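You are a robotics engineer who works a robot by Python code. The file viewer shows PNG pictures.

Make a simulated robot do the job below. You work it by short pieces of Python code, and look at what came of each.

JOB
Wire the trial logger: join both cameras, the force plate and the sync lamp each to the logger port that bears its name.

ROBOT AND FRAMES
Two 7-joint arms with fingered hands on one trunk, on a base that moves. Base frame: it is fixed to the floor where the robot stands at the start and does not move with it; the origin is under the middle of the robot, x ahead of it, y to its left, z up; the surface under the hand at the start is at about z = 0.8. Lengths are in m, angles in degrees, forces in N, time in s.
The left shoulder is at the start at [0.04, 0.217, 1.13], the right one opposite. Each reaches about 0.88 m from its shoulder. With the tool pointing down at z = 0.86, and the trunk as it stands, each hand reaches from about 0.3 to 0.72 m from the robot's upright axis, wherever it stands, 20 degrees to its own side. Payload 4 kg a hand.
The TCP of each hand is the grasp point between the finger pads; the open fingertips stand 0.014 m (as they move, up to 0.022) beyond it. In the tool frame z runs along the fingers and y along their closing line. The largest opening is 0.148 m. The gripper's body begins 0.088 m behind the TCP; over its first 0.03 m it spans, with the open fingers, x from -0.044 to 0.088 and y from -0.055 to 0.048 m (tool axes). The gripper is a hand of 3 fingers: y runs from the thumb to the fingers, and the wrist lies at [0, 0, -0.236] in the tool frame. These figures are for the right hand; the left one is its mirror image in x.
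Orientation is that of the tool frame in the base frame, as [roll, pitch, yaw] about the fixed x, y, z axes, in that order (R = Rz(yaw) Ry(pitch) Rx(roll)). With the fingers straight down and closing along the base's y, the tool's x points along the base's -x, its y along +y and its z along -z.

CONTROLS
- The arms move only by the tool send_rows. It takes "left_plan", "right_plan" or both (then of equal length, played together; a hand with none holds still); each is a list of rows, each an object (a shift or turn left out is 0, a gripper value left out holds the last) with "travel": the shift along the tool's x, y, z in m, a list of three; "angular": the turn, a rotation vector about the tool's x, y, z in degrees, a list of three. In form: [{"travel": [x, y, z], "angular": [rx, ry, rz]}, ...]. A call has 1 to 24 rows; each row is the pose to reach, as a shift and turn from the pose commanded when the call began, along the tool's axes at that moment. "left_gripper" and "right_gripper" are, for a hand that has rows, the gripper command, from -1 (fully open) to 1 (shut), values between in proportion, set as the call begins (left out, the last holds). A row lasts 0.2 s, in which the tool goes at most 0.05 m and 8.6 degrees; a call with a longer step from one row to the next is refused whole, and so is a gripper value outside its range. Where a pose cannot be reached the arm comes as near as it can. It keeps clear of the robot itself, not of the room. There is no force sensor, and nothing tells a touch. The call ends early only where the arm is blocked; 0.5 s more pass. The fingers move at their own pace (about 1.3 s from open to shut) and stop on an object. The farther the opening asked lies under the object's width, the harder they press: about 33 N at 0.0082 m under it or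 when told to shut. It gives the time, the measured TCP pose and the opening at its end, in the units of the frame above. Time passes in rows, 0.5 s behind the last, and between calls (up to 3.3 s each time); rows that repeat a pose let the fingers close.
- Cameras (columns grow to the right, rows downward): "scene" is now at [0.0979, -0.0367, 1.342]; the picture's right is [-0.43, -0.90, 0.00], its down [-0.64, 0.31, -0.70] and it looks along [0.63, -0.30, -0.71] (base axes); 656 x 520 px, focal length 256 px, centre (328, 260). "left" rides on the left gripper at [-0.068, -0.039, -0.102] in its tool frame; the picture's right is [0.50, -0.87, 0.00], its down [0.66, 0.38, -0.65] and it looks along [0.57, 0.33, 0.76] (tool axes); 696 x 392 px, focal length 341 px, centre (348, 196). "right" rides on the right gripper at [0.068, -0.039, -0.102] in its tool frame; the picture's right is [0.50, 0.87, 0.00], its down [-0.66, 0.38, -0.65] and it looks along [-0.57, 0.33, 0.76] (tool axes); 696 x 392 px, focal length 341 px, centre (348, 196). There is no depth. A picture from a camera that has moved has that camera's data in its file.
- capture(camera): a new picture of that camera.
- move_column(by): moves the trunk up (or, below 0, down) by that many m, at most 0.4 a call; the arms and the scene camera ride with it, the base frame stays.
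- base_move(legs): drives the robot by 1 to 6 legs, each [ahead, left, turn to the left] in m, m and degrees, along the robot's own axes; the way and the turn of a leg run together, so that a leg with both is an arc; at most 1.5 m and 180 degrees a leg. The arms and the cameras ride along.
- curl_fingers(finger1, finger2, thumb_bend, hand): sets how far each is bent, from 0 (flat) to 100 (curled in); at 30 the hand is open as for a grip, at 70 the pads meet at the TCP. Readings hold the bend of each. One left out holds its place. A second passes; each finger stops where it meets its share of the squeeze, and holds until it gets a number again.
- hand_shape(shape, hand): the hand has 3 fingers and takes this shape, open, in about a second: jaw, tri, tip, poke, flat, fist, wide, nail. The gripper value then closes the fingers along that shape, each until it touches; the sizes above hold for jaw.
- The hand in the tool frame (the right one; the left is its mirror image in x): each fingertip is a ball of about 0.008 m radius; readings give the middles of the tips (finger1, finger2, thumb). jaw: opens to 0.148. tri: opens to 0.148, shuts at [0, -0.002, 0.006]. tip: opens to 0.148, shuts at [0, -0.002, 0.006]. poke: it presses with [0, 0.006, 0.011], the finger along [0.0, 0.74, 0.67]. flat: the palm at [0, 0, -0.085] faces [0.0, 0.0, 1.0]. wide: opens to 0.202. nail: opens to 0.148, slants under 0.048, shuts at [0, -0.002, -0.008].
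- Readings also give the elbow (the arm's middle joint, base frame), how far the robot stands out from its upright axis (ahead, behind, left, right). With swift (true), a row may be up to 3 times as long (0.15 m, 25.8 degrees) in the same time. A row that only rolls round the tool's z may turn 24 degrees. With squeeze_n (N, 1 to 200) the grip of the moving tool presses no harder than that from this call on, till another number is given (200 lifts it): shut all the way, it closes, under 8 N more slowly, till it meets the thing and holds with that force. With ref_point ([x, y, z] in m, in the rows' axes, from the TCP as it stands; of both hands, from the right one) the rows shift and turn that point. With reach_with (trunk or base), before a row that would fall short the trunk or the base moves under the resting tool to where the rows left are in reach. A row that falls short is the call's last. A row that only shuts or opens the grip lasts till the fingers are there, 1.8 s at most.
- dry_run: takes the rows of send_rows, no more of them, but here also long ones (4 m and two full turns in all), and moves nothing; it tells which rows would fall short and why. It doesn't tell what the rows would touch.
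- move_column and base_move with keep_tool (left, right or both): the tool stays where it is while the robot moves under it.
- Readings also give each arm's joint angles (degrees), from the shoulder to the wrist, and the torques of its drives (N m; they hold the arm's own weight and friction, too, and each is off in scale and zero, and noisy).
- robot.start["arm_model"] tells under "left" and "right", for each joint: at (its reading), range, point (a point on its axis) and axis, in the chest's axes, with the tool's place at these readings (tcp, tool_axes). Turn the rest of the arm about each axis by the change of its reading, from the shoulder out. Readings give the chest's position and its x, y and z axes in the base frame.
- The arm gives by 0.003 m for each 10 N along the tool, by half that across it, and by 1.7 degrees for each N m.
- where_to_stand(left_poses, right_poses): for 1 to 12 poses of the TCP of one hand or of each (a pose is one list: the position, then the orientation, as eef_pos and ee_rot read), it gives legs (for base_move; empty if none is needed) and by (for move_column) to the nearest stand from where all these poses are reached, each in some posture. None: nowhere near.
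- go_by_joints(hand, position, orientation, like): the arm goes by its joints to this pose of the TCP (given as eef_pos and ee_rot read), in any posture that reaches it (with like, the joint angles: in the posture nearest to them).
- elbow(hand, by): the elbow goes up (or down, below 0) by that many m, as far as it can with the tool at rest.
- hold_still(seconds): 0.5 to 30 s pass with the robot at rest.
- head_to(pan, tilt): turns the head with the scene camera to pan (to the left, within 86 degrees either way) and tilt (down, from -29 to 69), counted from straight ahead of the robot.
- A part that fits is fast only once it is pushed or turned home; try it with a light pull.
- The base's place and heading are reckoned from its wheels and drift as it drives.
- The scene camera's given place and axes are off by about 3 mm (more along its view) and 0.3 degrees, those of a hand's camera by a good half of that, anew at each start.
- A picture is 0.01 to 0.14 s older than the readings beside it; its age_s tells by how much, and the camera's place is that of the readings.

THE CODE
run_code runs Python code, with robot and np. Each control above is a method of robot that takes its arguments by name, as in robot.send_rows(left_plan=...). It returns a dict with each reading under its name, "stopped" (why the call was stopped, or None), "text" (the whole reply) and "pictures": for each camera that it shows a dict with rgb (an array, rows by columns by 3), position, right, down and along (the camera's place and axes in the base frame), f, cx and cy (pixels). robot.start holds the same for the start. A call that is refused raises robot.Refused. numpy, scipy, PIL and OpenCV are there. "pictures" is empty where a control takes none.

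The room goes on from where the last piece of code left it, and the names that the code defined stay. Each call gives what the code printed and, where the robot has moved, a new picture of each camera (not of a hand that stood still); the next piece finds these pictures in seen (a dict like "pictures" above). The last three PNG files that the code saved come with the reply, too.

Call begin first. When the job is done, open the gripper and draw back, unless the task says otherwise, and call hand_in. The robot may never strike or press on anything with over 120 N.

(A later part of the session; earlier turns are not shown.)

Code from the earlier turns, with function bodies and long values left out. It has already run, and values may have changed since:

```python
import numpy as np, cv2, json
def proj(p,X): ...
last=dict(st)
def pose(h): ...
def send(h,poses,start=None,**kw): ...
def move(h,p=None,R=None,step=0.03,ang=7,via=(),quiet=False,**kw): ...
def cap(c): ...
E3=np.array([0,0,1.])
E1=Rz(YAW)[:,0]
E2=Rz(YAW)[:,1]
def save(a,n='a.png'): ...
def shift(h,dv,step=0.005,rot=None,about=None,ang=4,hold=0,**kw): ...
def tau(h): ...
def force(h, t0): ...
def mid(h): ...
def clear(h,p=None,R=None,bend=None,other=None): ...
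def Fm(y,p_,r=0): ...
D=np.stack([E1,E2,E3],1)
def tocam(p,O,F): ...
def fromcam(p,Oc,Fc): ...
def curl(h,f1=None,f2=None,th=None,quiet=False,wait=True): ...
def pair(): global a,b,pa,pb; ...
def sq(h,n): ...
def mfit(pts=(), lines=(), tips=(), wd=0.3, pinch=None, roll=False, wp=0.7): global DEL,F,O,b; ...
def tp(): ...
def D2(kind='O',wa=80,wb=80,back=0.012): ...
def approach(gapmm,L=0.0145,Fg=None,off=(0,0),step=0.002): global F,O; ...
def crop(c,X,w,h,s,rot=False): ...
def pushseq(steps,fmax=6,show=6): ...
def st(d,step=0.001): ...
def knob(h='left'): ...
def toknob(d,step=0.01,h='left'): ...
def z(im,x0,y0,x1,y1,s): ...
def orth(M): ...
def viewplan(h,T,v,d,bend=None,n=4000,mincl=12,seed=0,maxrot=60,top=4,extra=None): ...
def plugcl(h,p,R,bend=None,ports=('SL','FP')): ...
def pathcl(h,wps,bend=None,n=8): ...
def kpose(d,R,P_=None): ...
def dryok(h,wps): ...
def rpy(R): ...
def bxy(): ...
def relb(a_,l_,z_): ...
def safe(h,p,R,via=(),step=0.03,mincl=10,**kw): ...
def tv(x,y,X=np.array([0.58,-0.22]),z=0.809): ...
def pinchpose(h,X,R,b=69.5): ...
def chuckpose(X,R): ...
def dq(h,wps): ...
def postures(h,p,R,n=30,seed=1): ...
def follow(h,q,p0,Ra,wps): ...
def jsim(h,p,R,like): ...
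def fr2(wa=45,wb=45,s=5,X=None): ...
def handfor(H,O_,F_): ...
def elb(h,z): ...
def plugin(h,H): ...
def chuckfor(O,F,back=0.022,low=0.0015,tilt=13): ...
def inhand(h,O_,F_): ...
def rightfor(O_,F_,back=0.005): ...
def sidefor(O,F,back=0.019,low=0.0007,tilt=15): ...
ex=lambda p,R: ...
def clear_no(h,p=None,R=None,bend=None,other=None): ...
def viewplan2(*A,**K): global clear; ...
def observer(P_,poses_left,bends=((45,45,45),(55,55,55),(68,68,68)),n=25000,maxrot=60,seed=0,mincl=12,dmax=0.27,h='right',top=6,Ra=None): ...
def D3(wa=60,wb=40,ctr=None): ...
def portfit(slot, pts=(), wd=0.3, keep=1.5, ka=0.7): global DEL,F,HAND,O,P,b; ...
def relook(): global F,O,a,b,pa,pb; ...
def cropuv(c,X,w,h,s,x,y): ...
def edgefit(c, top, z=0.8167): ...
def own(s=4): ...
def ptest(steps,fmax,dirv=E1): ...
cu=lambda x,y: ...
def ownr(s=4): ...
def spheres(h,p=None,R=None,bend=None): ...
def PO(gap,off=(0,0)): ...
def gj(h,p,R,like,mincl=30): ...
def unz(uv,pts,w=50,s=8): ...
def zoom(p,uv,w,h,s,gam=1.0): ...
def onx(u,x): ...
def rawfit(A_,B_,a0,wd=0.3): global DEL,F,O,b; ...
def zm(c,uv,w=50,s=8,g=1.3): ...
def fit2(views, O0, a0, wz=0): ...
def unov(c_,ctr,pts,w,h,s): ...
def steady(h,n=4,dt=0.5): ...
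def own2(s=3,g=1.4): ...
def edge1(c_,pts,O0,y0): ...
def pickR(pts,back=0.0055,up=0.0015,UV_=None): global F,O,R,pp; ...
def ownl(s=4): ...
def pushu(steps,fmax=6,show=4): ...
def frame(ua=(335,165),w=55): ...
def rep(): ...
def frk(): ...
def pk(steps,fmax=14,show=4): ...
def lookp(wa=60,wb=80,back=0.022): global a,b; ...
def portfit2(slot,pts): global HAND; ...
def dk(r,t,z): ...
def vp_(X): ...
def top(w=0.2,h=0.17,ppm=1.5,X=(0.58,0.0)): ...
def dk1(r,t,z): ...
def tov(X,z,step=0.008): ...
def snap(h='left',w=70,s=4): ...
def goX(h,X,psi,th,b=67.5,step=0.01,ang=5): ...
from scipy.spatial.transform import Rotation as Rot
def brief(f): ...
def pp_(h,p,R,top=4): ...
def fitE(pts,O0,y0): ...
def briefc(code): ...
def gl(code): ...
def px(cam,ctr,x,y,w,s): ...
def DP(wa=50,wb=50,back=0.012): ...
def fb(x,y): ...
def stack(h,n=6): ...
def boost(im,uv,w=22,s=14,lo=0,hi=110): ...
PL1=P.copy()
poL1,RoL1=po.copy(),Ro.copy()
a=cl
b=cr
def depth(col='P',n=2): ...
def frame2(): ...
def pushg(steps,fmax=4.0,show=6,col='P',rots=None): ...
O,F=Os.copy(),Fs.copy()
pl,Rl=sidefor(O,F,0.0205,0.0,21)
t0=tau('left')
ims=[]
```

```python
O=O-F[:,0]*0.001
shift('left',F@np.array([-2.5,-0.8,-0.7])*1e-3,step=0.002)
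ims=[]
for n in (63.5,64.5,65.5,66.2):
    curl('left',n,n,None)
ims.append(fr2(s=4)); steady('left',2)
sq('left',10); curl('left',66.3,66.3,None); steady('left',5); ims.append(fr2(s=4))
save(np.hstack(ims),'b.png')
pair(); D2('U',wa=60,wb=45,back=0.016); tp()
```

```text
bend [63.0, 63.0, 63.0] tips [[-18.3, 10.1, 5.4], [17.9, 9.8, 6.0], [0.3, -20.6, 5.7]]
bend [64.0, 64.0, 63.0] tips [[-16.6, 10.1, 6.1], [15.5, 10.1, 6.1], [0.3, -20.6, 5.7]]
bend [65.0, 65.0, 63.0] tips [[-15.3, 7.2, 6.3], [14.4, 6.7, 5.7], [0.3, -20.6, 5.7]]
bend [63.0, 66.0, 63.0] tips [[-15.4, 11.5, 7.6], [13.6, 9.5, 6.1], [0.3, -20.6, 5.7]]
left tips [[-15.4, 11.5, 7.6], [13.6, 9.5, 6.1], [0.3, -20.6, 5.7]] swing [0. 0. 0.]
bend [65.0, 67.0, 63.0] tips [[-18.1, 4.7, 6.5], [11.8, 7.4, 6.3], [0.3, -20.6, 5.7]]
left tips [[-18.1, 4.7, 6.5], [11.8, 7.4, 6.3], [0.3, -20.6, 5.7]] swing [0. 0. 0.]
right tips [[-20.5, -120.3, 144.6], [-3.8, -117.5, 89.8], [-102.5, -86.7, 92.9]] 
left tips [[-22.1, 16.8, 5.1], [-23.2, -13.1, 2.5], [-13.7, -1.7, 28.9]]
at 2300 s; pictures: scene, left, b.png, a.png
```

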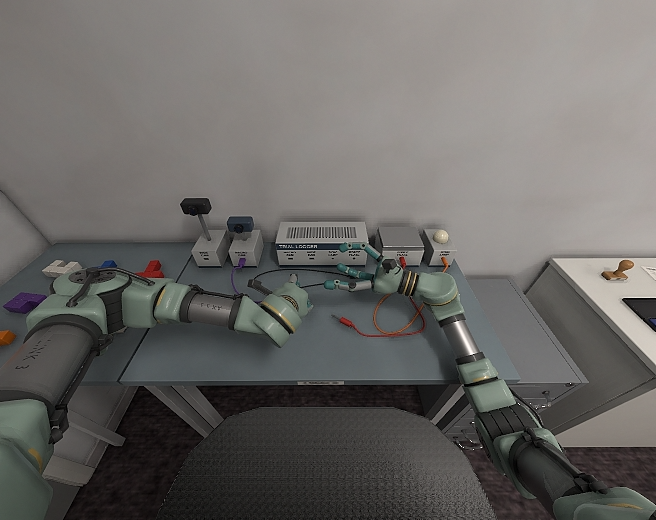

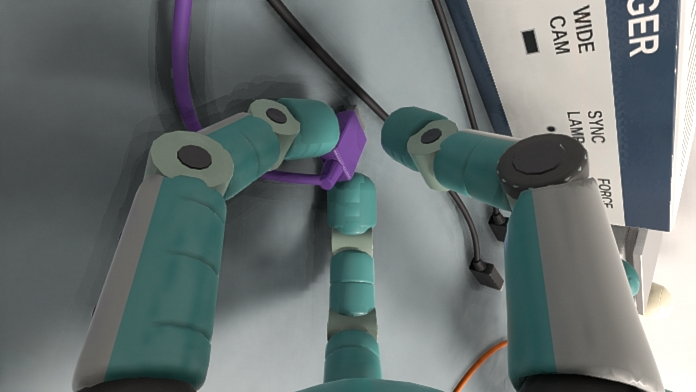

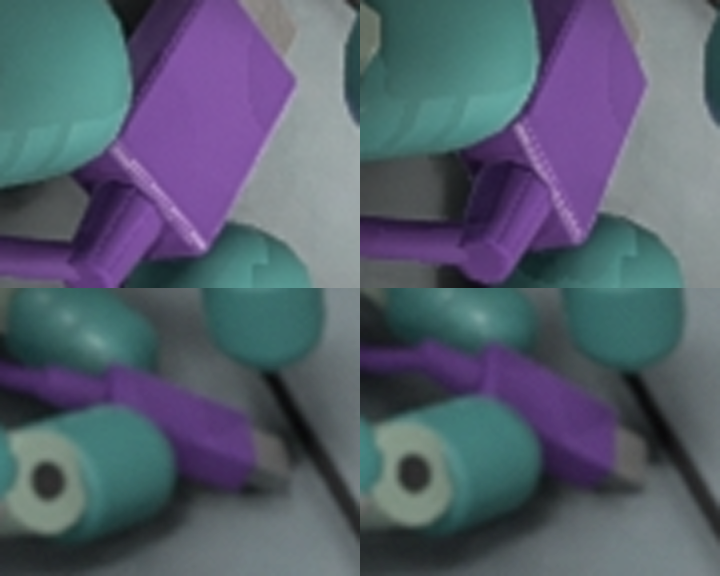

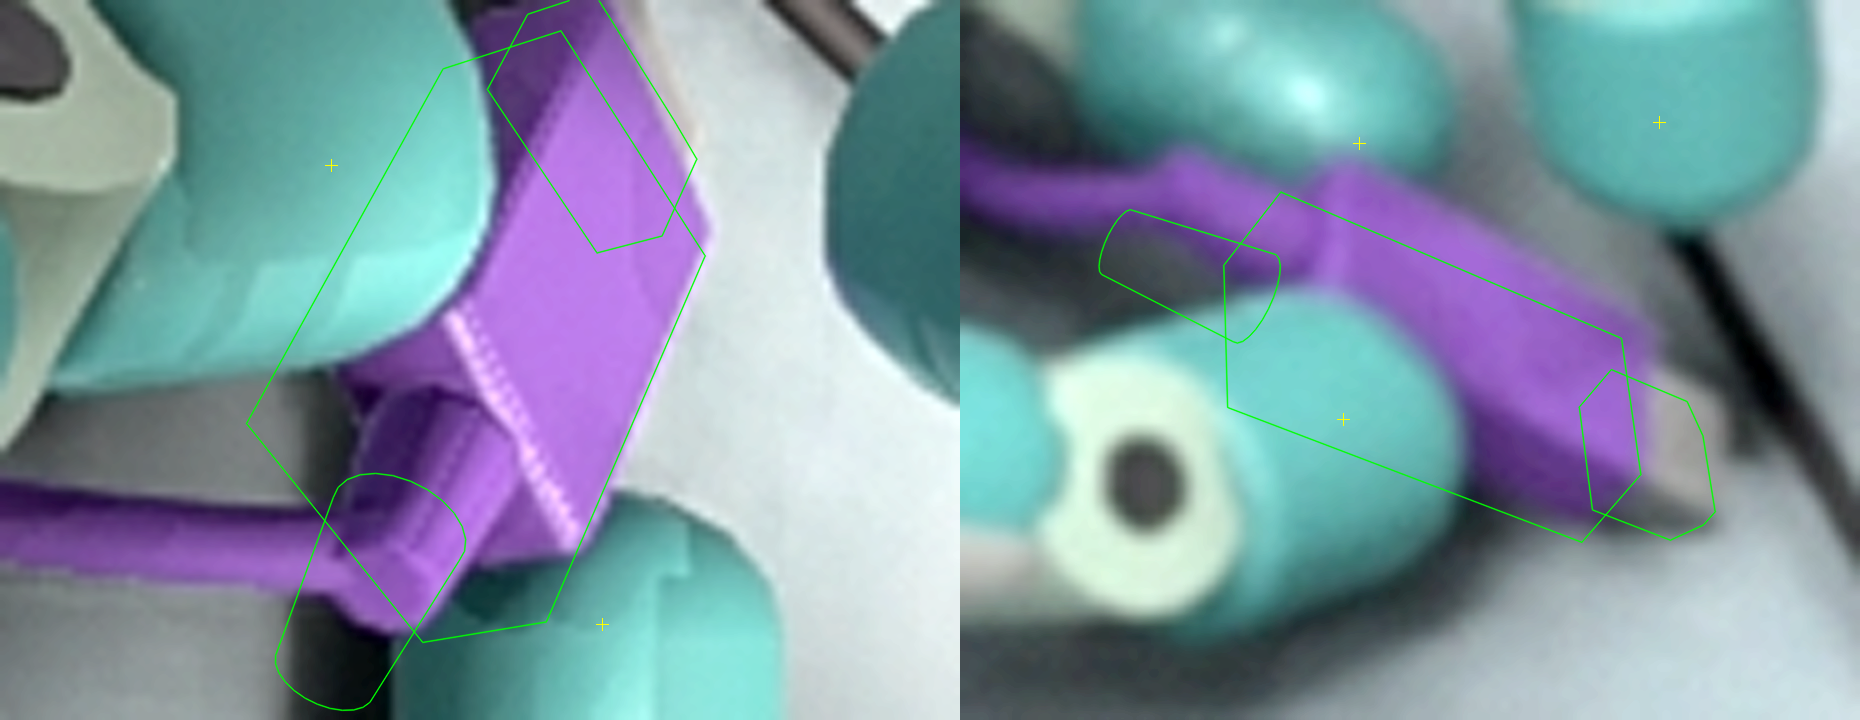

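```python
mfit(pts=[(712,230,(-0.3,-7.7,3.7)),(330,372,(-27.7,7.7,-3.7),0.5),(450,318,(-27.7,7.7,3.7)),(577,545,(-27.7,-7.7,3.7)),
 (1345,152,(-27.7,7.7,3.7)),(1652,325,(-0.3,7.7,3.7)),(1648,470,(-0.3,-7.7,3.7)),(1590,528,(-0.3,-7.7,-3.7)),(1327,290,(-27.7,-7.7,3.7),0.5)],roll=True,wd=0.3)
HL=inhand('left',O,F); HAND=tocam(a,O,F); print(HL)
D2('U',wa=60,wb=45,back=0.016)
print(clear('left',*handfor(HL,PO(-4),D),bend=(65,65,63)))
```

```text
d [ 1.4 -1.6 -1.9] dO [ 3.2 -0.9 -1. ] ypr [ -5.4 -22.3   3.9] res [-0.5  0.  -0.6 -1.7 -0.  -0.2  0.8  1.1 -0.4  0.4  0.   0.5  0.4 -0.2  0.  -0.7  0.1  0.4]
right tips [[-28.9, -108.6, 151.9], [-7.8, -110.0, 98.6], [-107.5, -84.0, 90.7]] 
left tips [[-26.6, 16.3, 1.3], [-26.2, -13.7, 1.5], [-19.4, 0.5, 27.4]]
(array([-0.0008,  0.0002,  0.0321]), array([[ 0.0443, -0.9949,  0.0909],
       [-0.2797, -0.0997, -0.9549],
       [ 0.9591,  0.0169, -0.2827]]))
{'desk': 23, 'L1': 17, 'other': 63}
at 2300 s; pictures: a.png
```

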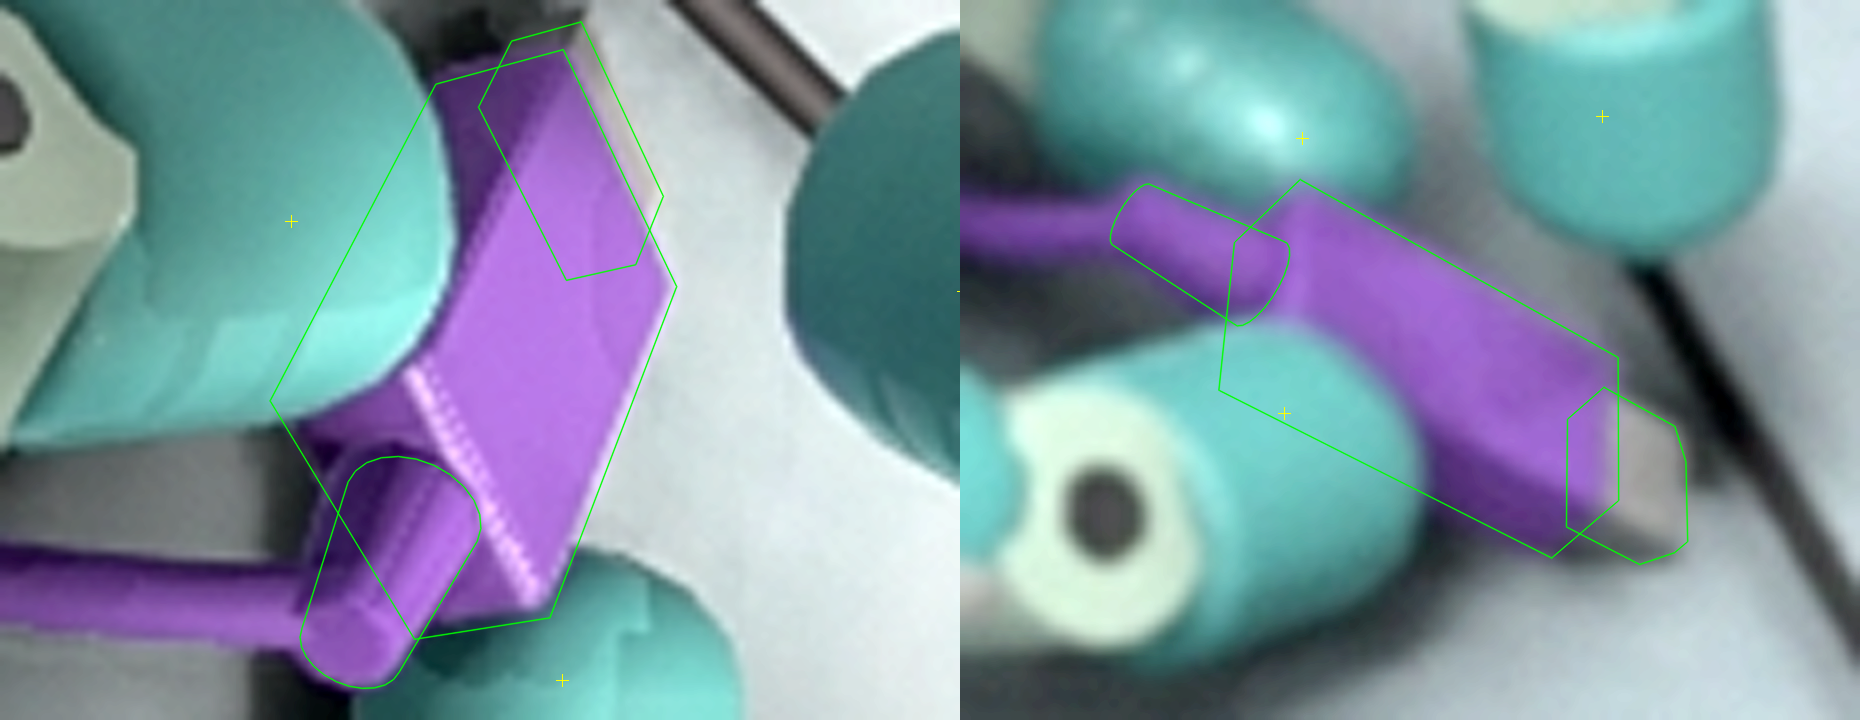

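```python
shift('left',E3*0.012,step=0.003); steady('left',2)
shift('right',-E2*0.02,step=0.03)
P=PL1.copy()
wl=[handfor(HL,PO(70,(-8,-8)),Fm(-3,-14,2)),handfor(HL,PO(45,(0,0)),Fm(-1,-5,1)),handfor(HL,PO(12),D)]
print(dq('left',wl),pathcl('left',wl,bend=(65,65,63)))
for w_ in wl: move('left',*w_,step=0.006,ang=2)
steady('left',2)
curl('right',68,68,68)
move('right',poL1,RoL1,via=[(poL1-0.03*E1-0.02*E2+[0,0,0.02],RoL1)],step=0.02)
DEL=np.zeros(3)
pair(); O,F=fromcam(a,*HAND); DP(wa=62,wb=68,back=0.022)
```

```text
left tips [[-18.1, 4.7, 6.5], [11.8, 7.4, 6.3], [0.3, -20.6, 5.7]] swing [0. 0. 0.]
ok {'desk': 15, 'L1': 31, 'other': 61}
left at [ 0.5932 -0.1148  0.8499] err mm [1.9 0.4 1.2] deg [ 0.1  0.1 -0.2] q [72.9, 31.1, -102.6, 118.4, 37.8, -101.8, -45.8]
left at [ 0.613  -0.1121  0.8515] err mm [-1.7 -2.1 -0.7] deg [-0.2 -0.3  0.2] q [69.2, 30.4, -103.3, 114.2, 25.5, -102.6, -41.1]
left at [ 0.6472 -0.1101  0.8504] err mm [0.6 3.1 0.8] deg [0.  0.2 0. ] q [69.6, 28.8, -105.1, 106.4, 18.5, -96.9, -39.3]
left tips [[-17.9, 4.9, 5.6], [11.8, 7.4, 6.3], [0.3, -20.6, 5.7]] swing [0. 0. 0.]
bend [68.0, 67.0, 68.0] tips [[9.8, 6.1, 6.3], [-11.2, 5.7, 5.6], [0.5, -12.1, 6.1]]
right at [ 0.6545 -0.2051  0.8659] err mm [-0.7  1.2 -1.6] deg [-0.5  0.2 -0. ] q [40.9, 14.3, -31.7, 75.3, -111.6, 56.3, -154.0]
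at 2314 s; pictures: scene, right, left, a.png
```

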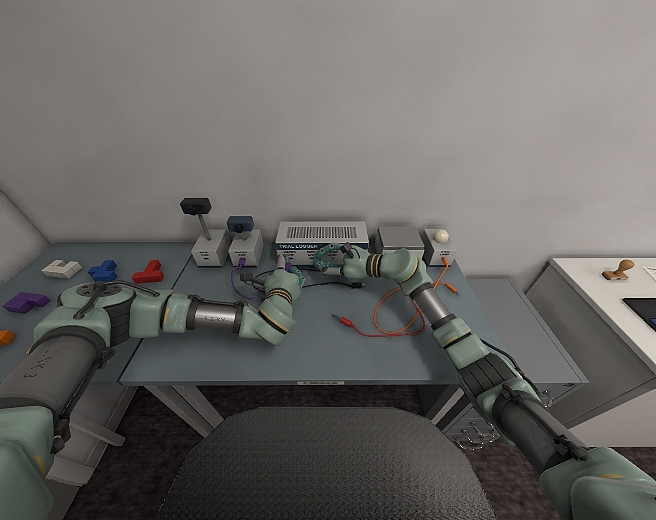

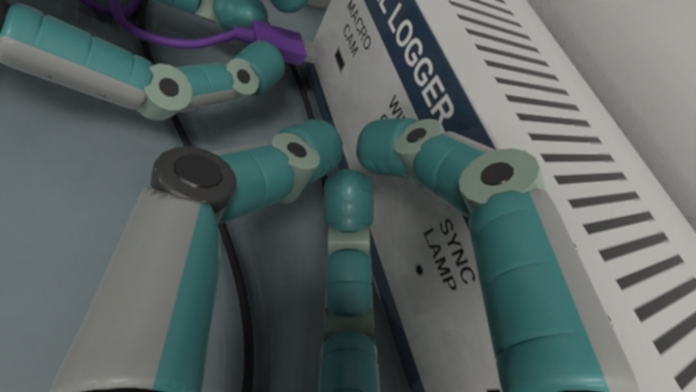

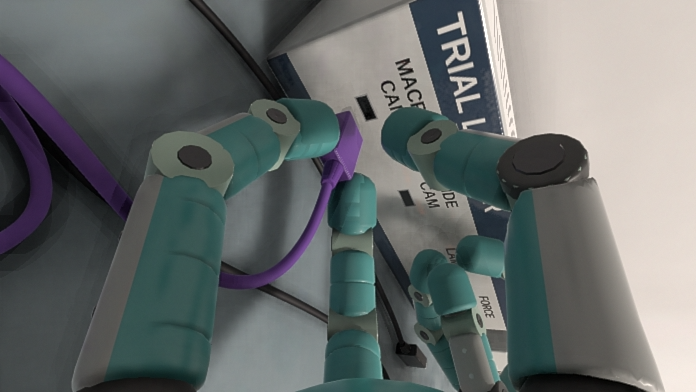

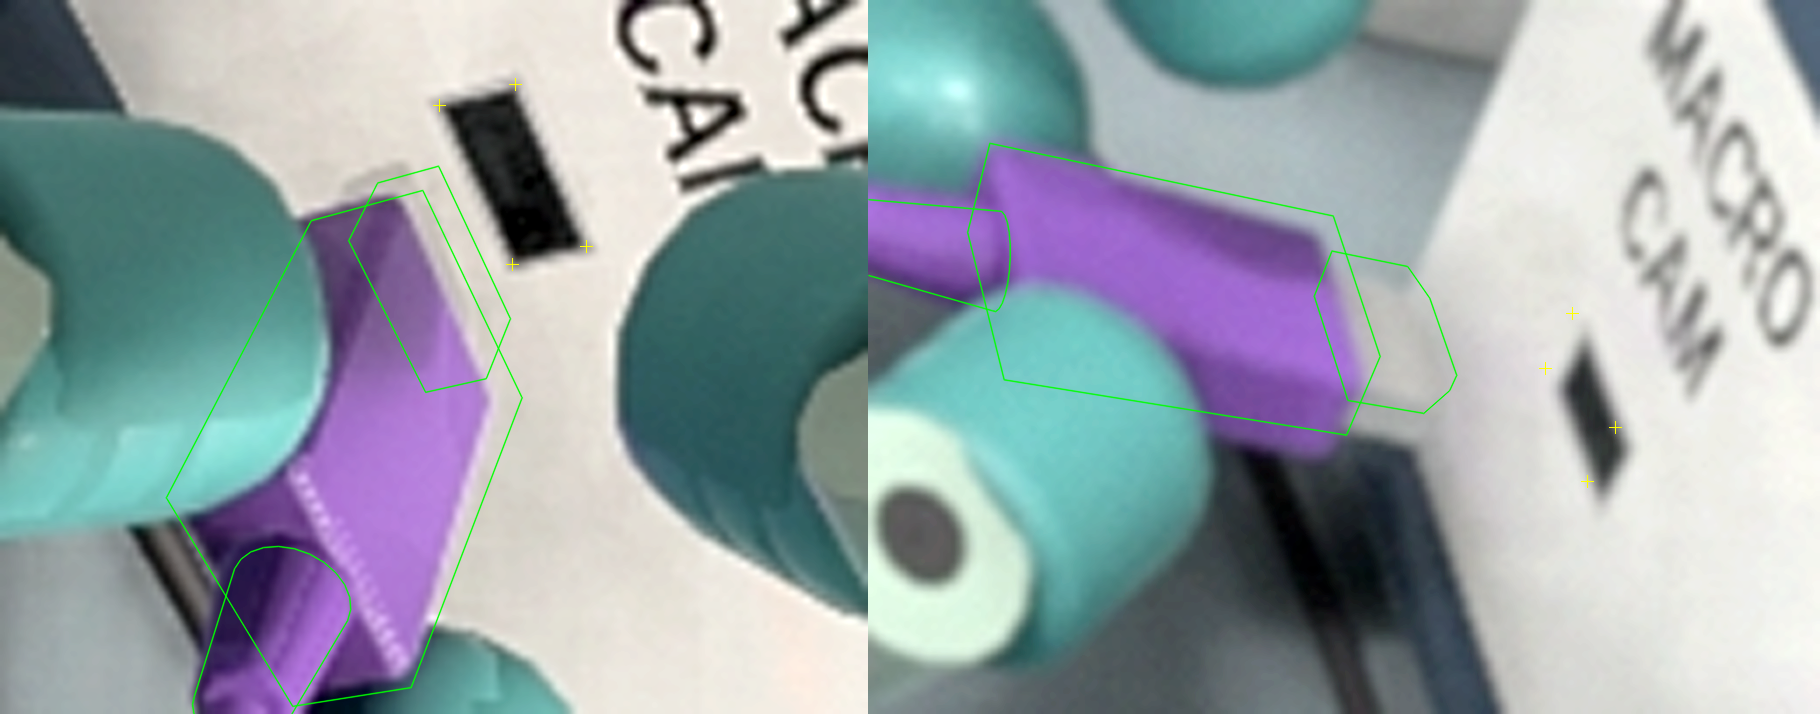

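```python
portfit([(518,83,(1,1)),(438,104,(1,-1)),(514,266,(-1,-1)),(588,247,(-1,1)),(1586,333,(1,1)),(1560,388,(1,-1)),(1603,503,(-1,-1)),(1631,450,(-1,1))],
 [(400,194,(-0.3,7.7,3.7)),(295,220,(-0.3,7.7,-3.7)),(490,400,(-0.3,-7.7,3.7)),(288,465,(-27.7,7.7,3.7)),(405,678,(-27.7,-7.7,3.7)),
  (993,138,(-27.7,7.7,3.7)),(1320,230,(-0.3,7.7,3.7)),(1362,385,(-0.3,-7.7,3.7)),(1327,460,(-0.3,-7.7,-3.7))],keep=0.2,ka=0.05)
approach(3,L=0.0095,Fg=D)
relook(); print(depth()); DP(wa=55,wb=58,back=0.018)
```

```text
res [-0.1  0.   0.4  0.1  0.  -0.3 -0.  -0.1  0.1  0.2 -0.2  0.1 -0.3  0.1 -0.1 -0.   0.1  0.2 -0.4  0.4 -0.4  0.1  0.9 -0.3 -0.6  0.  -0.4  0.7  0.6  1.   0.3
 -0.6 -0.1 -1.6] 
d [ 0.2  3.6 -0.6] dP [-0.3  0.1  0.3] dO [-1.7  1.3 -0.7] ypr [-0.5 -4.2  2.6] tip rel port [-13.8   4.5  -1.5]
move [10.3 -4.5  1.5] [-2.6 -4.2  0.6]
tip rel port [-2.9 -1.6 -0.5] [-0.2  0.1  0.3]
-2.9
at 2317 s; pictures: scene, left, a.png
```

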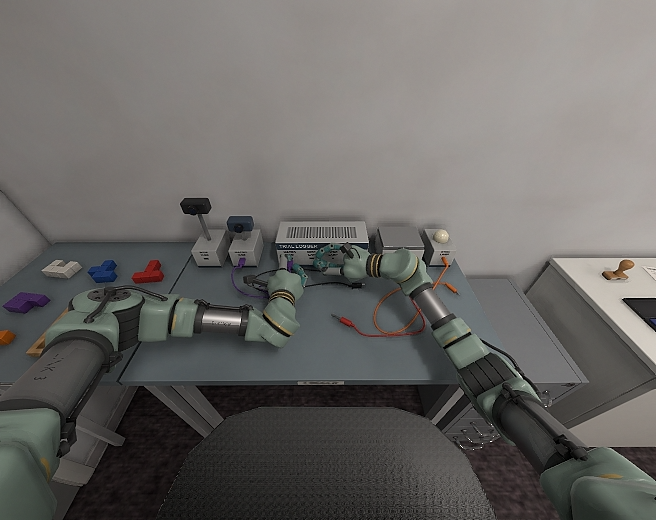

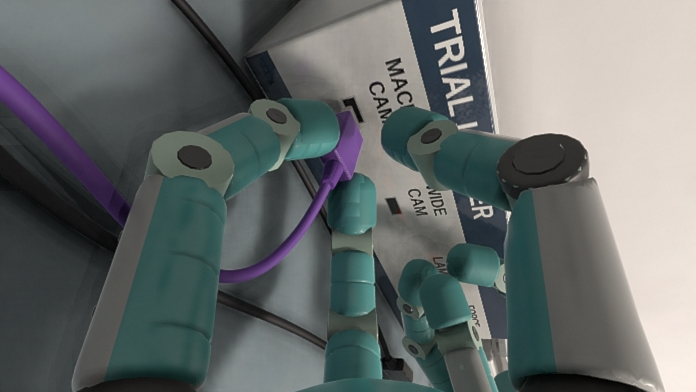

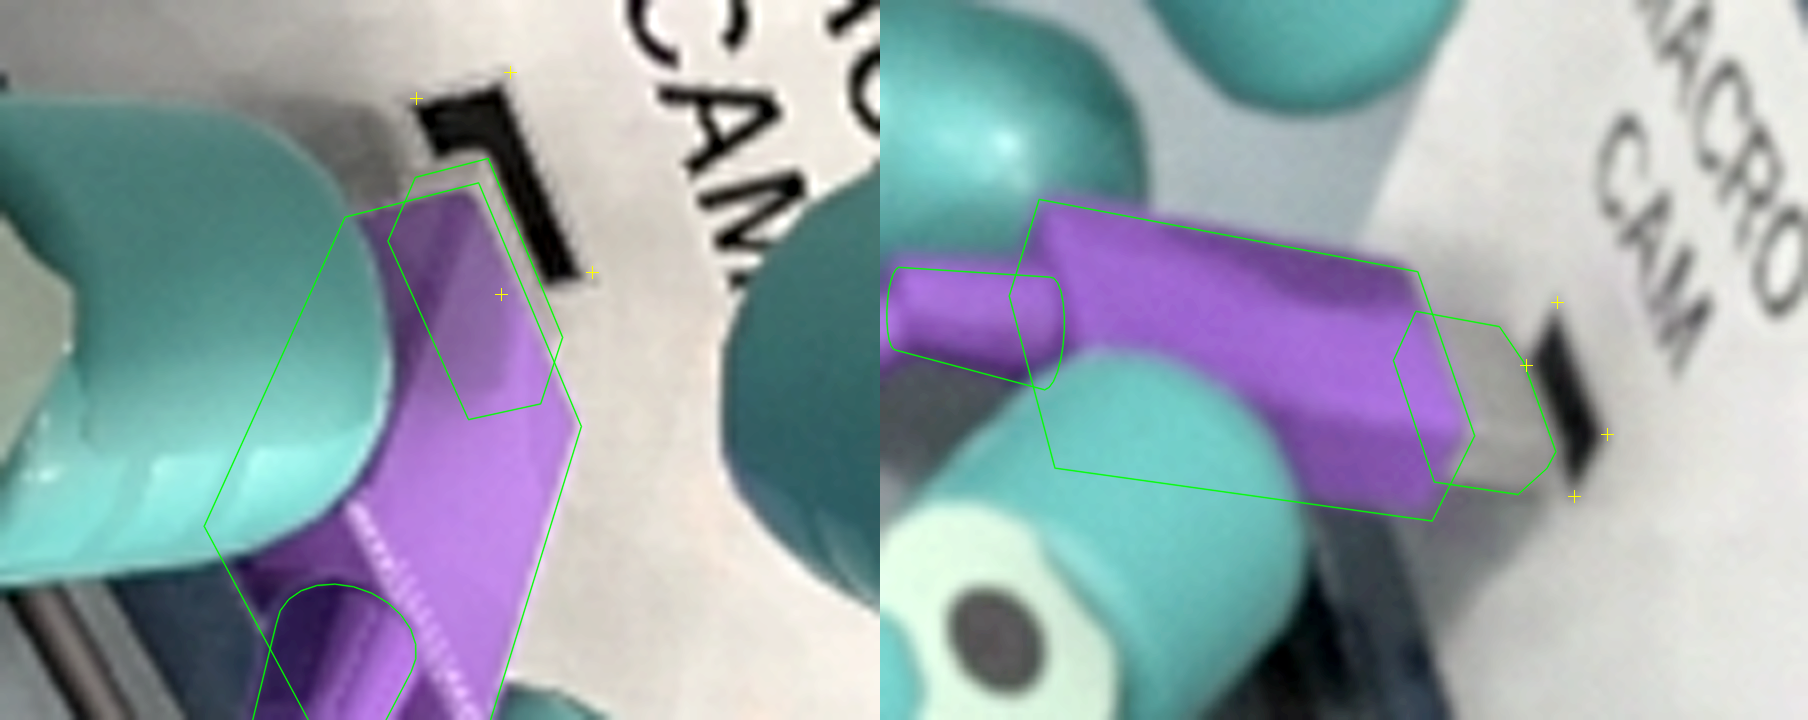

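```python
portfit([(503,82,(1,1)),(410,106,(1,-1)),(585,278,(-1,1)),(1557,305,(1,1)),(1575,495,(-1,-1)),(1606,434,(-1,1))],
 [(470,190,(-0.3,7.7,3.7)),(345,220,(-0.3,7.7,-3.7)),(577,428,(-0.3,-7.7,3.7)),(350,505,(-27.7,7.7,3.7)),
  (1043,190,(-27.7,7.7,3.7)),(1412,265,(-0.3,7.7,3.7)),(1467,428,(-0.3,-7.7,3.7)),(1428,513,(-0.3,-7.7,-3.7))],keep=1.0,ka=0.3)
approach(1.0,L=0.0095,Fg=D,off=(0,0.2))
t0=tau('left')
pushg([(0.7,0,0)]*9,fmax=4.8)
```

```text
res [ 0.  -0.2 -0.1  0.   0.   0.2  0.  -0.4 -0.1  0.2  0.2  0.1  0.2  0.3  0.3  0.5 -0.8 -0.2  0.3 -0.6 -0.3  0.8  0.   0.3  0.1 -0.2  0.  -0.9] 
d [ 0.2  0.3 -0.9] dP [-0.2 -0.3 -0.5] dO [-0.3  0.2 -0. ] ypr [ 0.1 -0.1  0.4] tip rel port [-2.9 -1.1 -0.1]
move [1.4 1.1 0.3] [-0.4 -0.1 -0.1]
depth -1.2 mid [-35.8  -0.2   1.2] F [ 0.2 -0.5  0.2] [[-17.9, 4.9, 5.6], [11.8, 7.4, 6.3]]
depth 0.3 mid [-34.7  -1.    1.3] F [ 0.5 -0.2 -0. ] [[-17.9, 4.9, 5.6], [11.8, 7.4, 6.3]]
depth 0.3 mid [-33.4   0.8   0.8] F [ 2.5 -0.6 -0.8] [[-17.9, 4.9, 5.6], [11.8, 7.4, 6.3]]
depth 0.9 mid [-32.5   0.7   0.4] F [ 0.8 -0.4 -0.4] [[-17.9, 4.9, 5.6], [11.8, 7.4, 6.3]]
depth 0.9 mid [-32.    0.9   0.2] F [-1.4  0.2  0.2] [[-17.9, 4.9, 5.6], [11.8, 7.4, 6.3]]
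depth 1.2 mid [-33.2   1.2  -0.1] F [-0.1 -0.4 -0.3] [[-17.9, 4.9, 5.6], [11.8, 7.4, 6.3]]
depth 1.1 mid [-31.4   1.    1.3] F [ 2.3 -0.3 -0.4] [[-17.9, 4.9, 5.6], [11.8, 7.4, 6.3]]
depth 1.2 mid [-31.5   1.1   1.6] F [ 1.2 -0.4 -0.2] [[-17.9, 4.9, 5.6], [11.8, 7.4, 6.3]]
depth 1.7 mid [-29.    0.3   2.1] F [-2.7 -0.7  0.8] [[-17.5, 4.0, 6.3], [11.8, 7.4, 6.3]]
at 2323 s; pictures: scene, left, a.png
```

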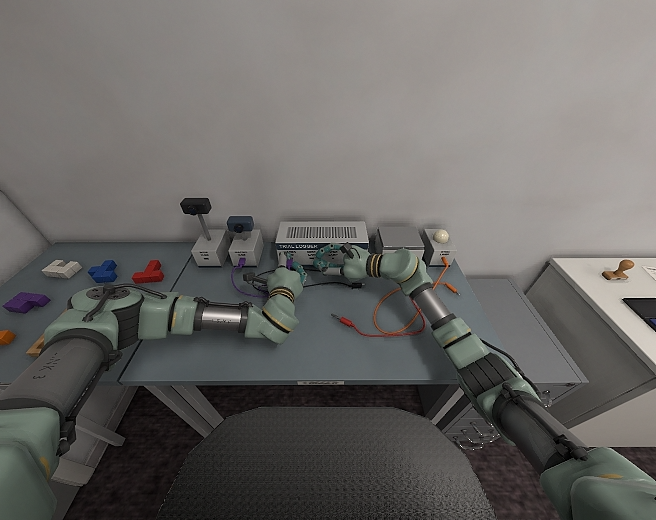

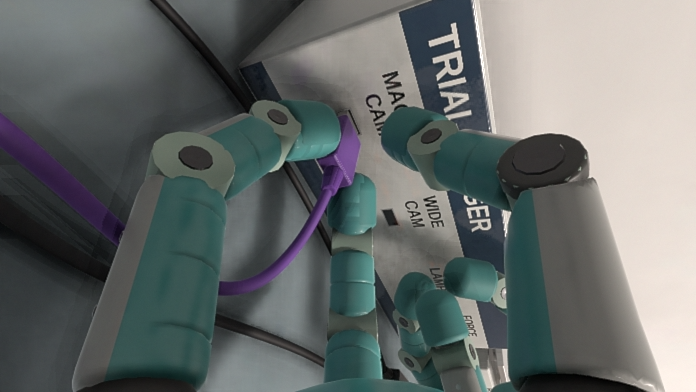

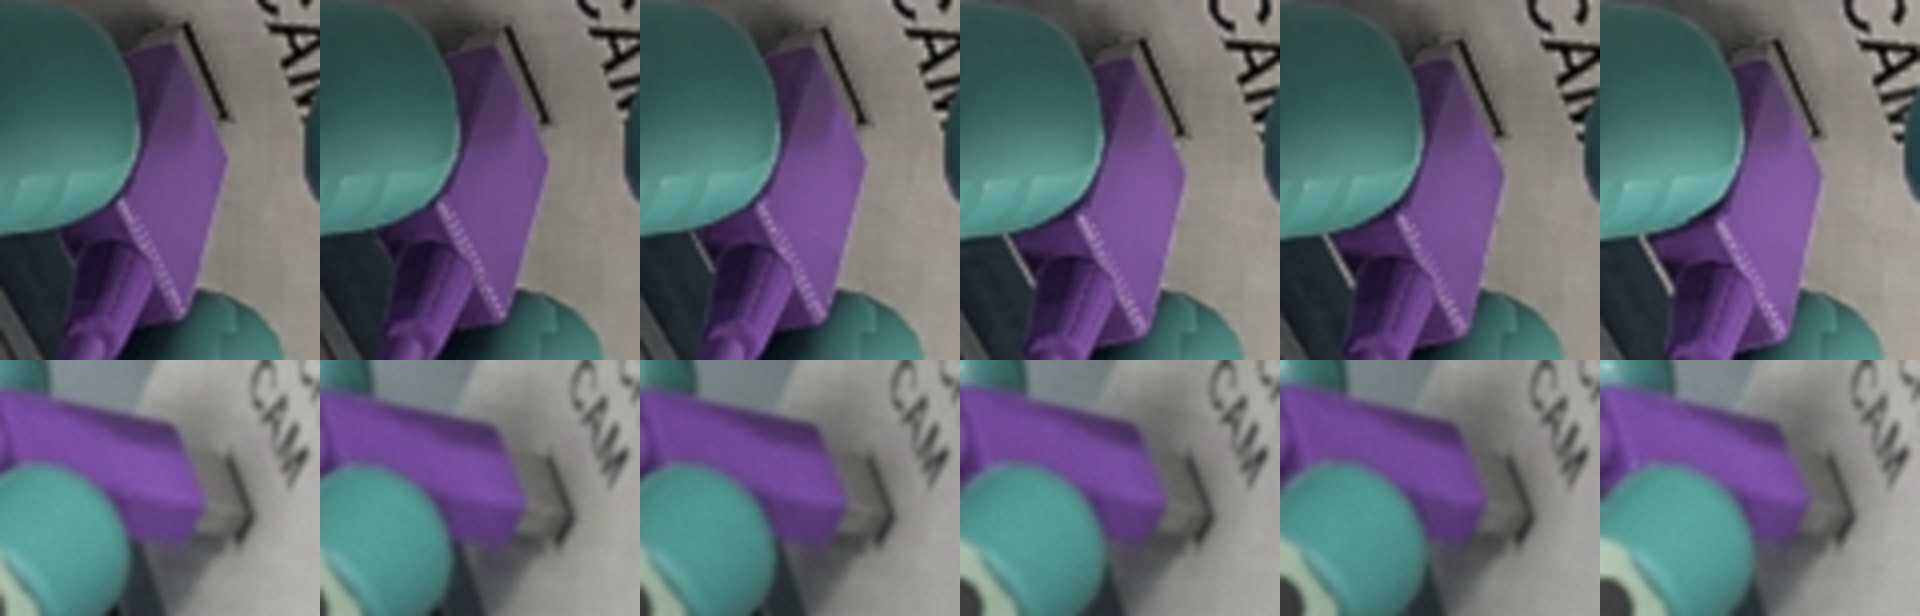

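```python
def frame2():
    l_=cap('left'); r_=dict(b); r_['rgb']=cap('right')['rgb']
    A_=zoom(l_,(350,128),26,26,6); B_=np.clip(zoom(r_,proj(r_,P-E1*0.005),26,20,6)*1.45,0,255).astype(np.uint8)
    return np.vstack([A_,B_])
pushg([(-1.0,-0.5,0.2),(0,-0.4,0.2),(0.7,0,0),(0.7,0,0)],fmax=6)
```

```text
depth 1.4 mid [-29.4   0.3   2.3] F [-0.1 -0.8  0.1] [[-17.5, 4.0, 6.3], [11.8, 7.4, 6.3]]
depth 2.4 mid [-28.2  -0.1   3.1] F [ 2.3 -0.8 -0.6] [[-17.5, 4.0, 6.3], [11.8, 7.4, 6.3]]
depth 2.2 mid [-27.9   0.2   2.8] F [-1.8  0.3  0.3] [[-17.5, 4.0, 6.3], [11.8, 7.4, 6.3]]
depth 2.3 mid [-27.8   0.2   2.8] F [-1.1 -0.4  0.3] [[-17.5, 4.0, 6.3], [11.8, 7.4, 6.3]]
at 2325 s; pictures: scene, a.png
```

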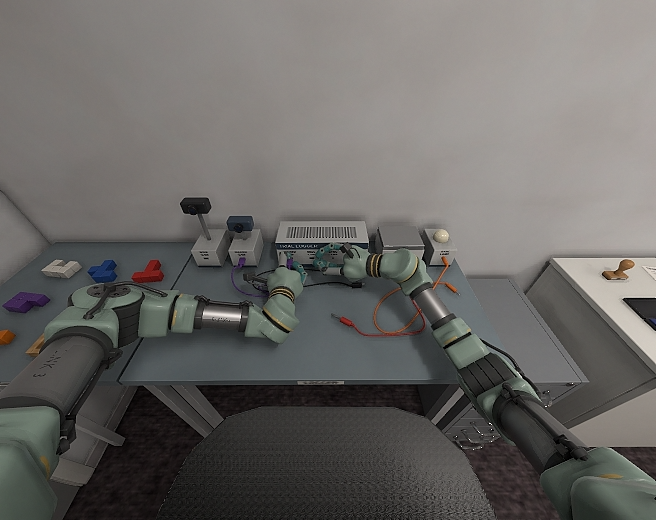

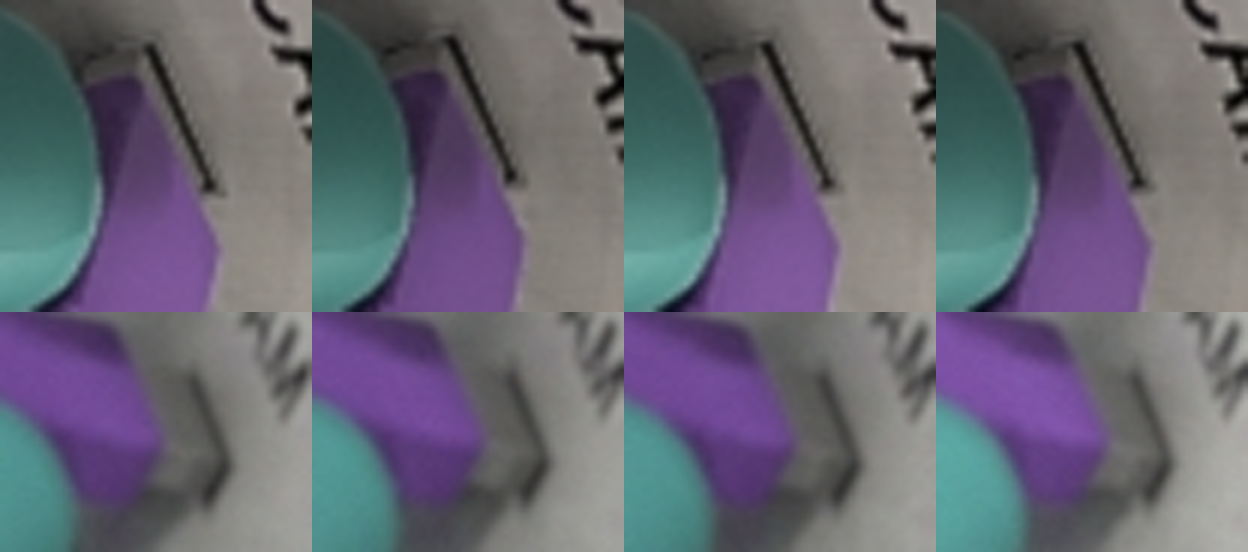

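```python
pushg([(0,-0.5,-0.2),(0,-0.4,-0.2),(0.5,0,0),(0.6,0,0),(0.6,0,0)],fmax=6)
```

```text
depth 2.2 mid [-28.2  -0.6   2.7] F [-2.7 -0.3  0.8] [[-17.5, 4.0, 6.3], [11.8, 7.4, 6.3]]
depth 2.1 mid [-28.2  -0.6   2.5] F [ 0.5 -0.3 -0.1] [[-17.5, 4.0, 6.3], [11.8, 7.4, 6.3]]
depth 2.4 mid [-27.3  -0.5   2.6] F [-0.9 -0.6  0. ] [[-17.5, 4.0, 6.3], [11.8, 7.4, 6.3]]
depth 2.4 mid [-27.4  -0.6   2.5] F [-0.5 -0.3  0. ] [[-17.5, 4.0, 6.3], [11.8, 7.4, 6.3]]
depth 2.3 mid [-26.6  -2.    0.6] F [-2.3 -0.1  0.7] [[-17.5, 4.0, 6.3], [11.8, 7.4, 6.3]]
at 2328 s; pictures: scene, a.png
```

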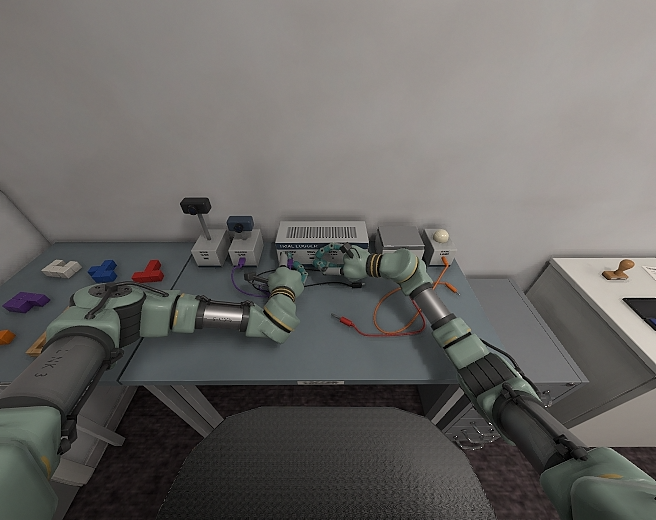

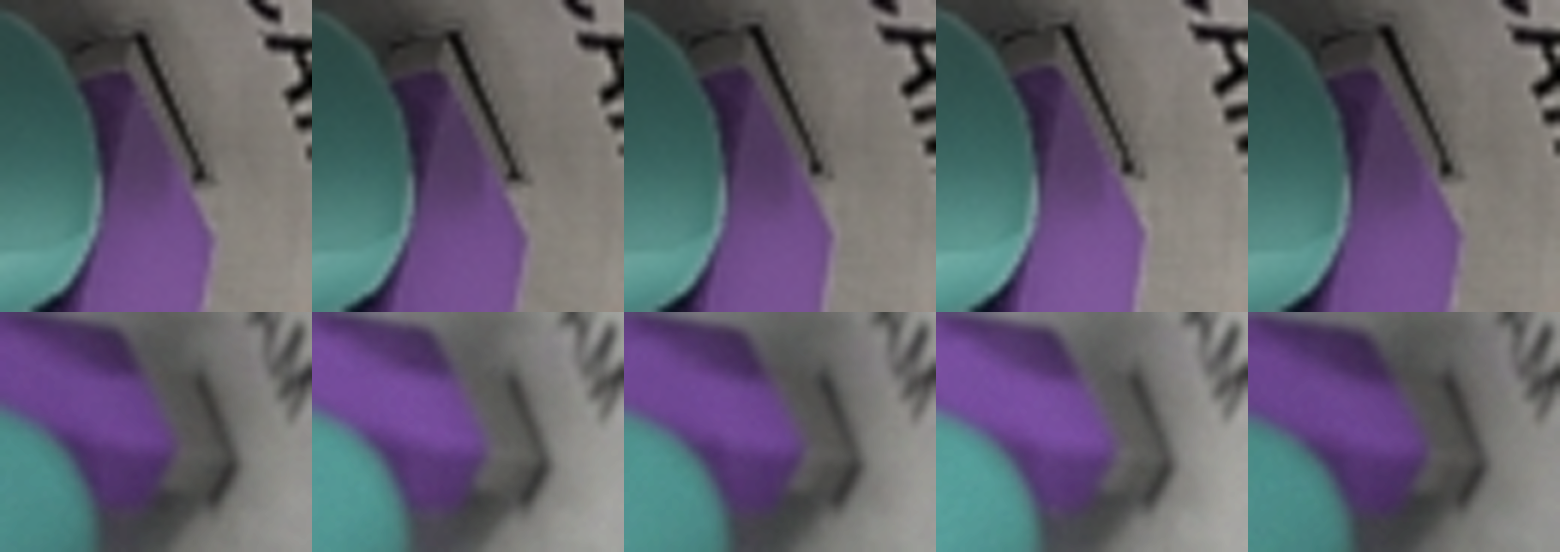

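```python
def dither(r=0.7,adv=0.5,n=2,roll=1.5,ctr=(0,0)):
    p0,Ra=pose('left'); poses=[]; N=n*8
    c_=P-E1*0.002
    for k_ in range(1,N+1):
        ph=2*np.pi*k_/8; env=min(1,k_/3,(N-k_)/3)
        dv_=D@np.array([adv*k_/N,ctr[0]*k_/N+env*r*np.cos(ph),ctr[1]*k_/N+env*r*np.sin(ph)])*1e-3
        Q=Rot.from_rotvec(E1*np.radians(roll*env*np.sin(ph*0.5+0.3))).as_matrix()
        poses.append((c_+Q@(p0-c_)+dv_,Q@Ra))
    send('left',poses)
    print('depth',depth(),'mid',np.round((mid('left')-P)@D*1e3,1),'F',np.round(force('left',t0),1),np.round(np.array(last['left_fingertips'])[:2]*1e3,1).tolist())
    return frame2()
ims=[dither(0.7,0.3,ctr=(-0.2,0.3)),dither(0.7,0.6)]
save(np.hstack(ims),'a.png')
```

```text
depth 1.3 mid [-27.5  -6.9   0.5] F [ 2.5 -0.9 -0.4] [[-11.9, 6.7, 4.9], [16.7, 8.6, 5.8]]
depth 1.5 mid [-26.3  -7.2   1.2] F [-2.7  0.1  0.7] [[-13.2, 5.6, 4.2], [16.7, 8.6, 5.8]]
at 2335 s; pictures: scene, a.png
```

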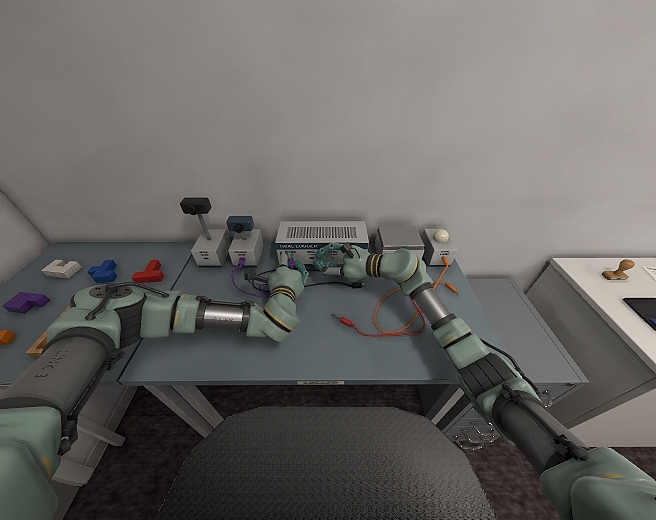

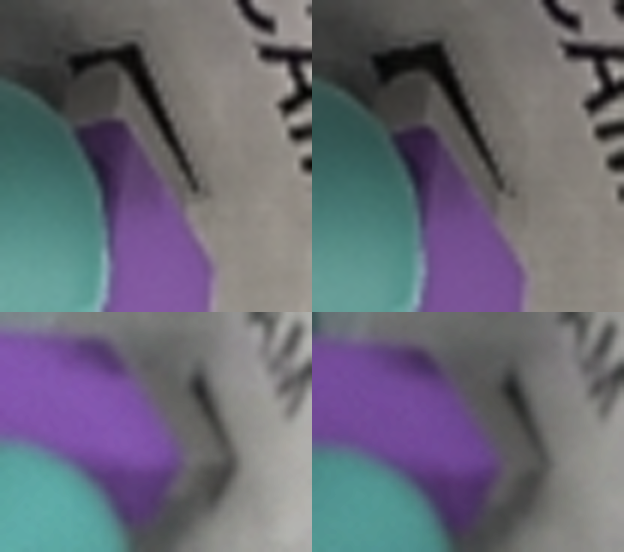

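```python
shift('left',-E1*0.007,step=0.002)
steady('left',2)
relook(); DP(wa=55,wb=58,back=0.018)
```

```text
left tips [[-13.2, 5.6, 4.2], [16.7, 8.6, 5.8], [0.3, -20.6, 5.7]] swing [0. 0. 0.]
tip rel port [ 0.6 -1.4  3.3] [ 0.1  0.2 -0.2]
at 2337 s; pictures: scene, left, a.png
```

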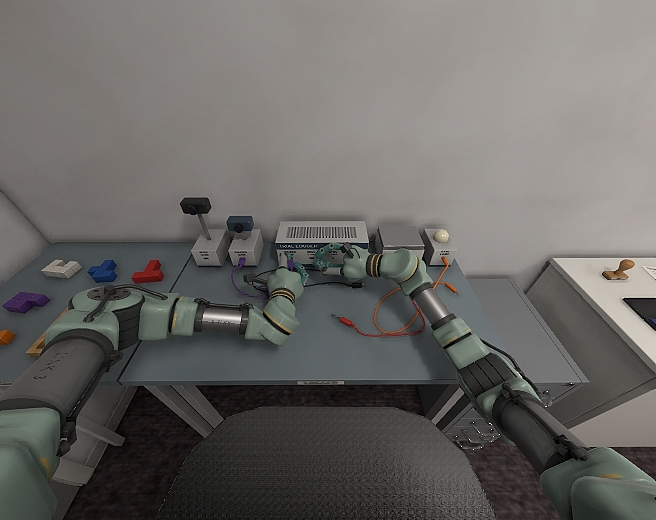

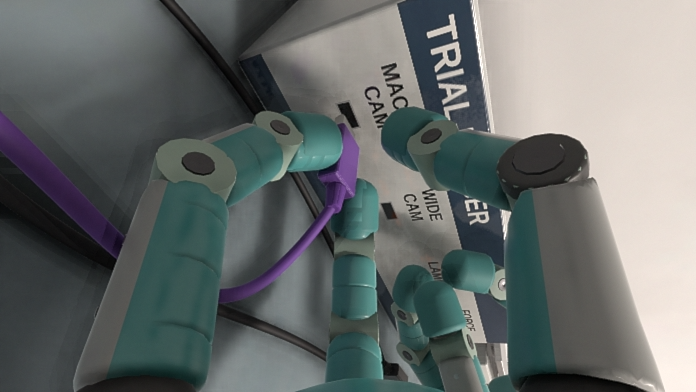

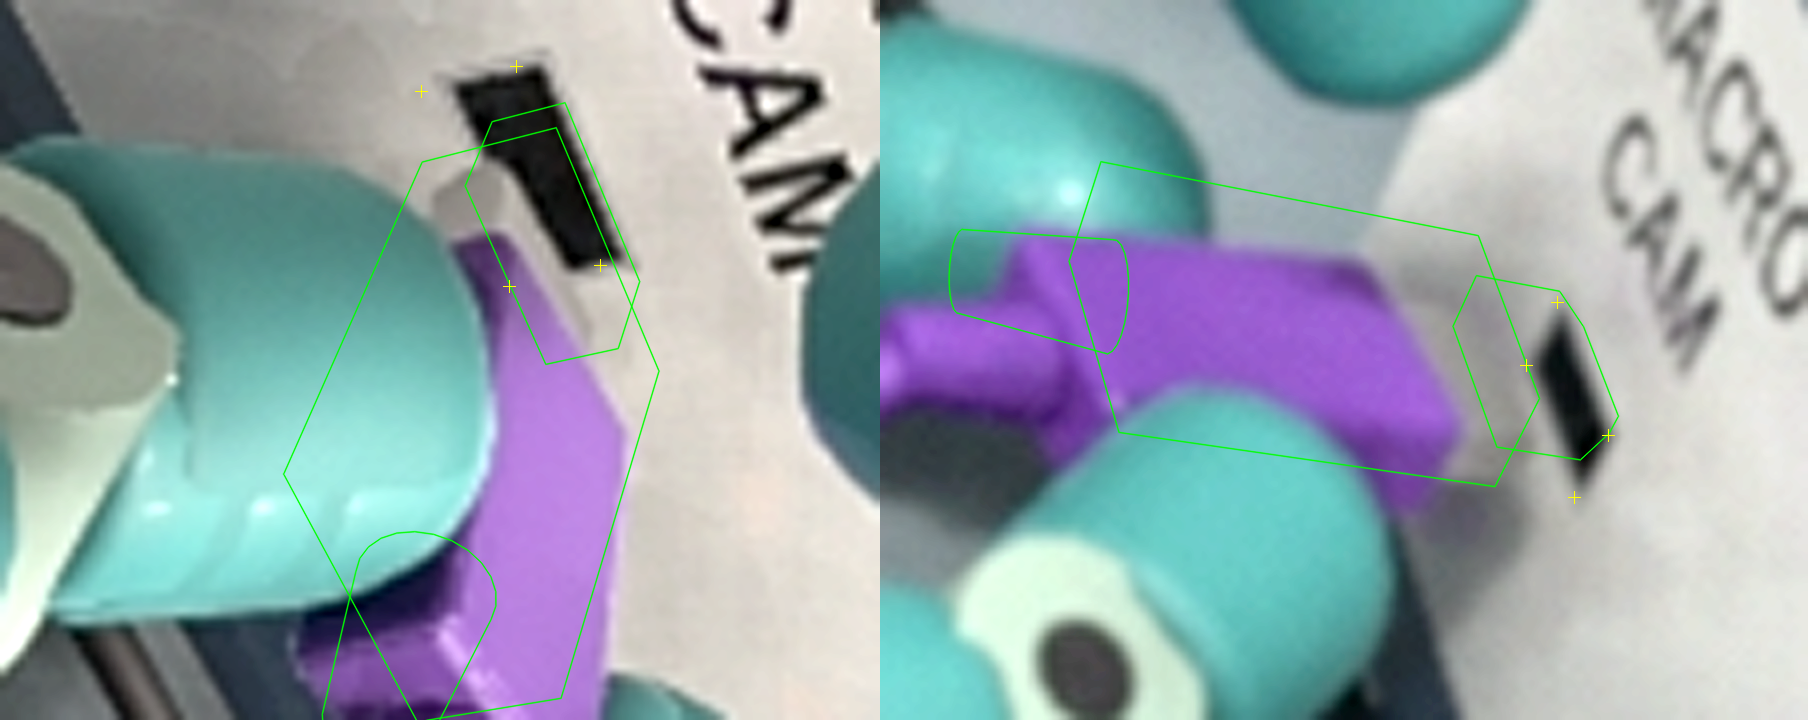

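```python
HAND=tocam(a,P-0.015*E1,Fm(10,0,-3))
portfit([(545,60,(1,1)),(450,83,(1,-1)),(628,260,(-1,1)),(1564,305,(1,1)),(1535,367,(1,-1)),(1583,497,(-1,-1)),(1615,435,(-1,1))],
 [(503,232,(-0.3,7.7,3.7)),(627,435,(-0.3,-7.7,3.7)),(445,625,(-27.7,7.7,3.7)),(292,650,(-27.7,7.7,-3.7)),
  (1020,235,(-27.7,7.7,3.7)),(1365,262,(-0.3,7.7,3.7)),(1463,425,(-0.3,-7.7,3.7)),(1420,515,(-0.3,-7.7,-3.7)),(1120,408,(-27.7,-7.7,3.7))],keep=0.05,ka=0.03)
tp(); HL=inhand('left',O,F)
print(clear('left',*handfor(HL,PO(-4),D),bend=(65,65,63)))
approach(3,L=0.0095,Fg=D)
relook(); print(depth()); DP(wa=55,wb=58,back=0.018)
```

```text
res [ 0.  -0.1  0.1  0.2 -0.1 -0.2  0.1 -0.1 -0.2 -0.  -0.1  0.1  0.1  0.2  0.3 -0.3 -0.8 -0.6 -0.7  0.   1.   0.8  0.1 -0.1  1.2  0.8  0.2  0.2  0.3 -0.8 -1.4
 -0.1] 
d [ 0.1 -1.1  1.7] dP [ 1.2 -0.6  1.3] dO [ 1.5 -2.7  1.5] ypr [ 9.7 -2.1 -1.2] tip rel port [-5.9 -0.5 -0.1]
right tips [[-27.2, -78.9, 28.8], [-31.6, -82.7, 8.6], [-43.5, -69.7, 20.6]] 
left tips [[-18.3, 15.0, -2.4], [-21.2, -15.0, -2.0], [-13.5, 4.0, 24.5]]
{'desk': 14, 'L1': 9, 'other': 41}
move [2.4 0.4 0.1] [ 1.3 -2.  -9.8]
tip rel port [-3.2  0.3 -2.2] [-0.1 -0.2 -0.1]
-3.8
at 2339 s; pictures: scene, left, a.png
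```

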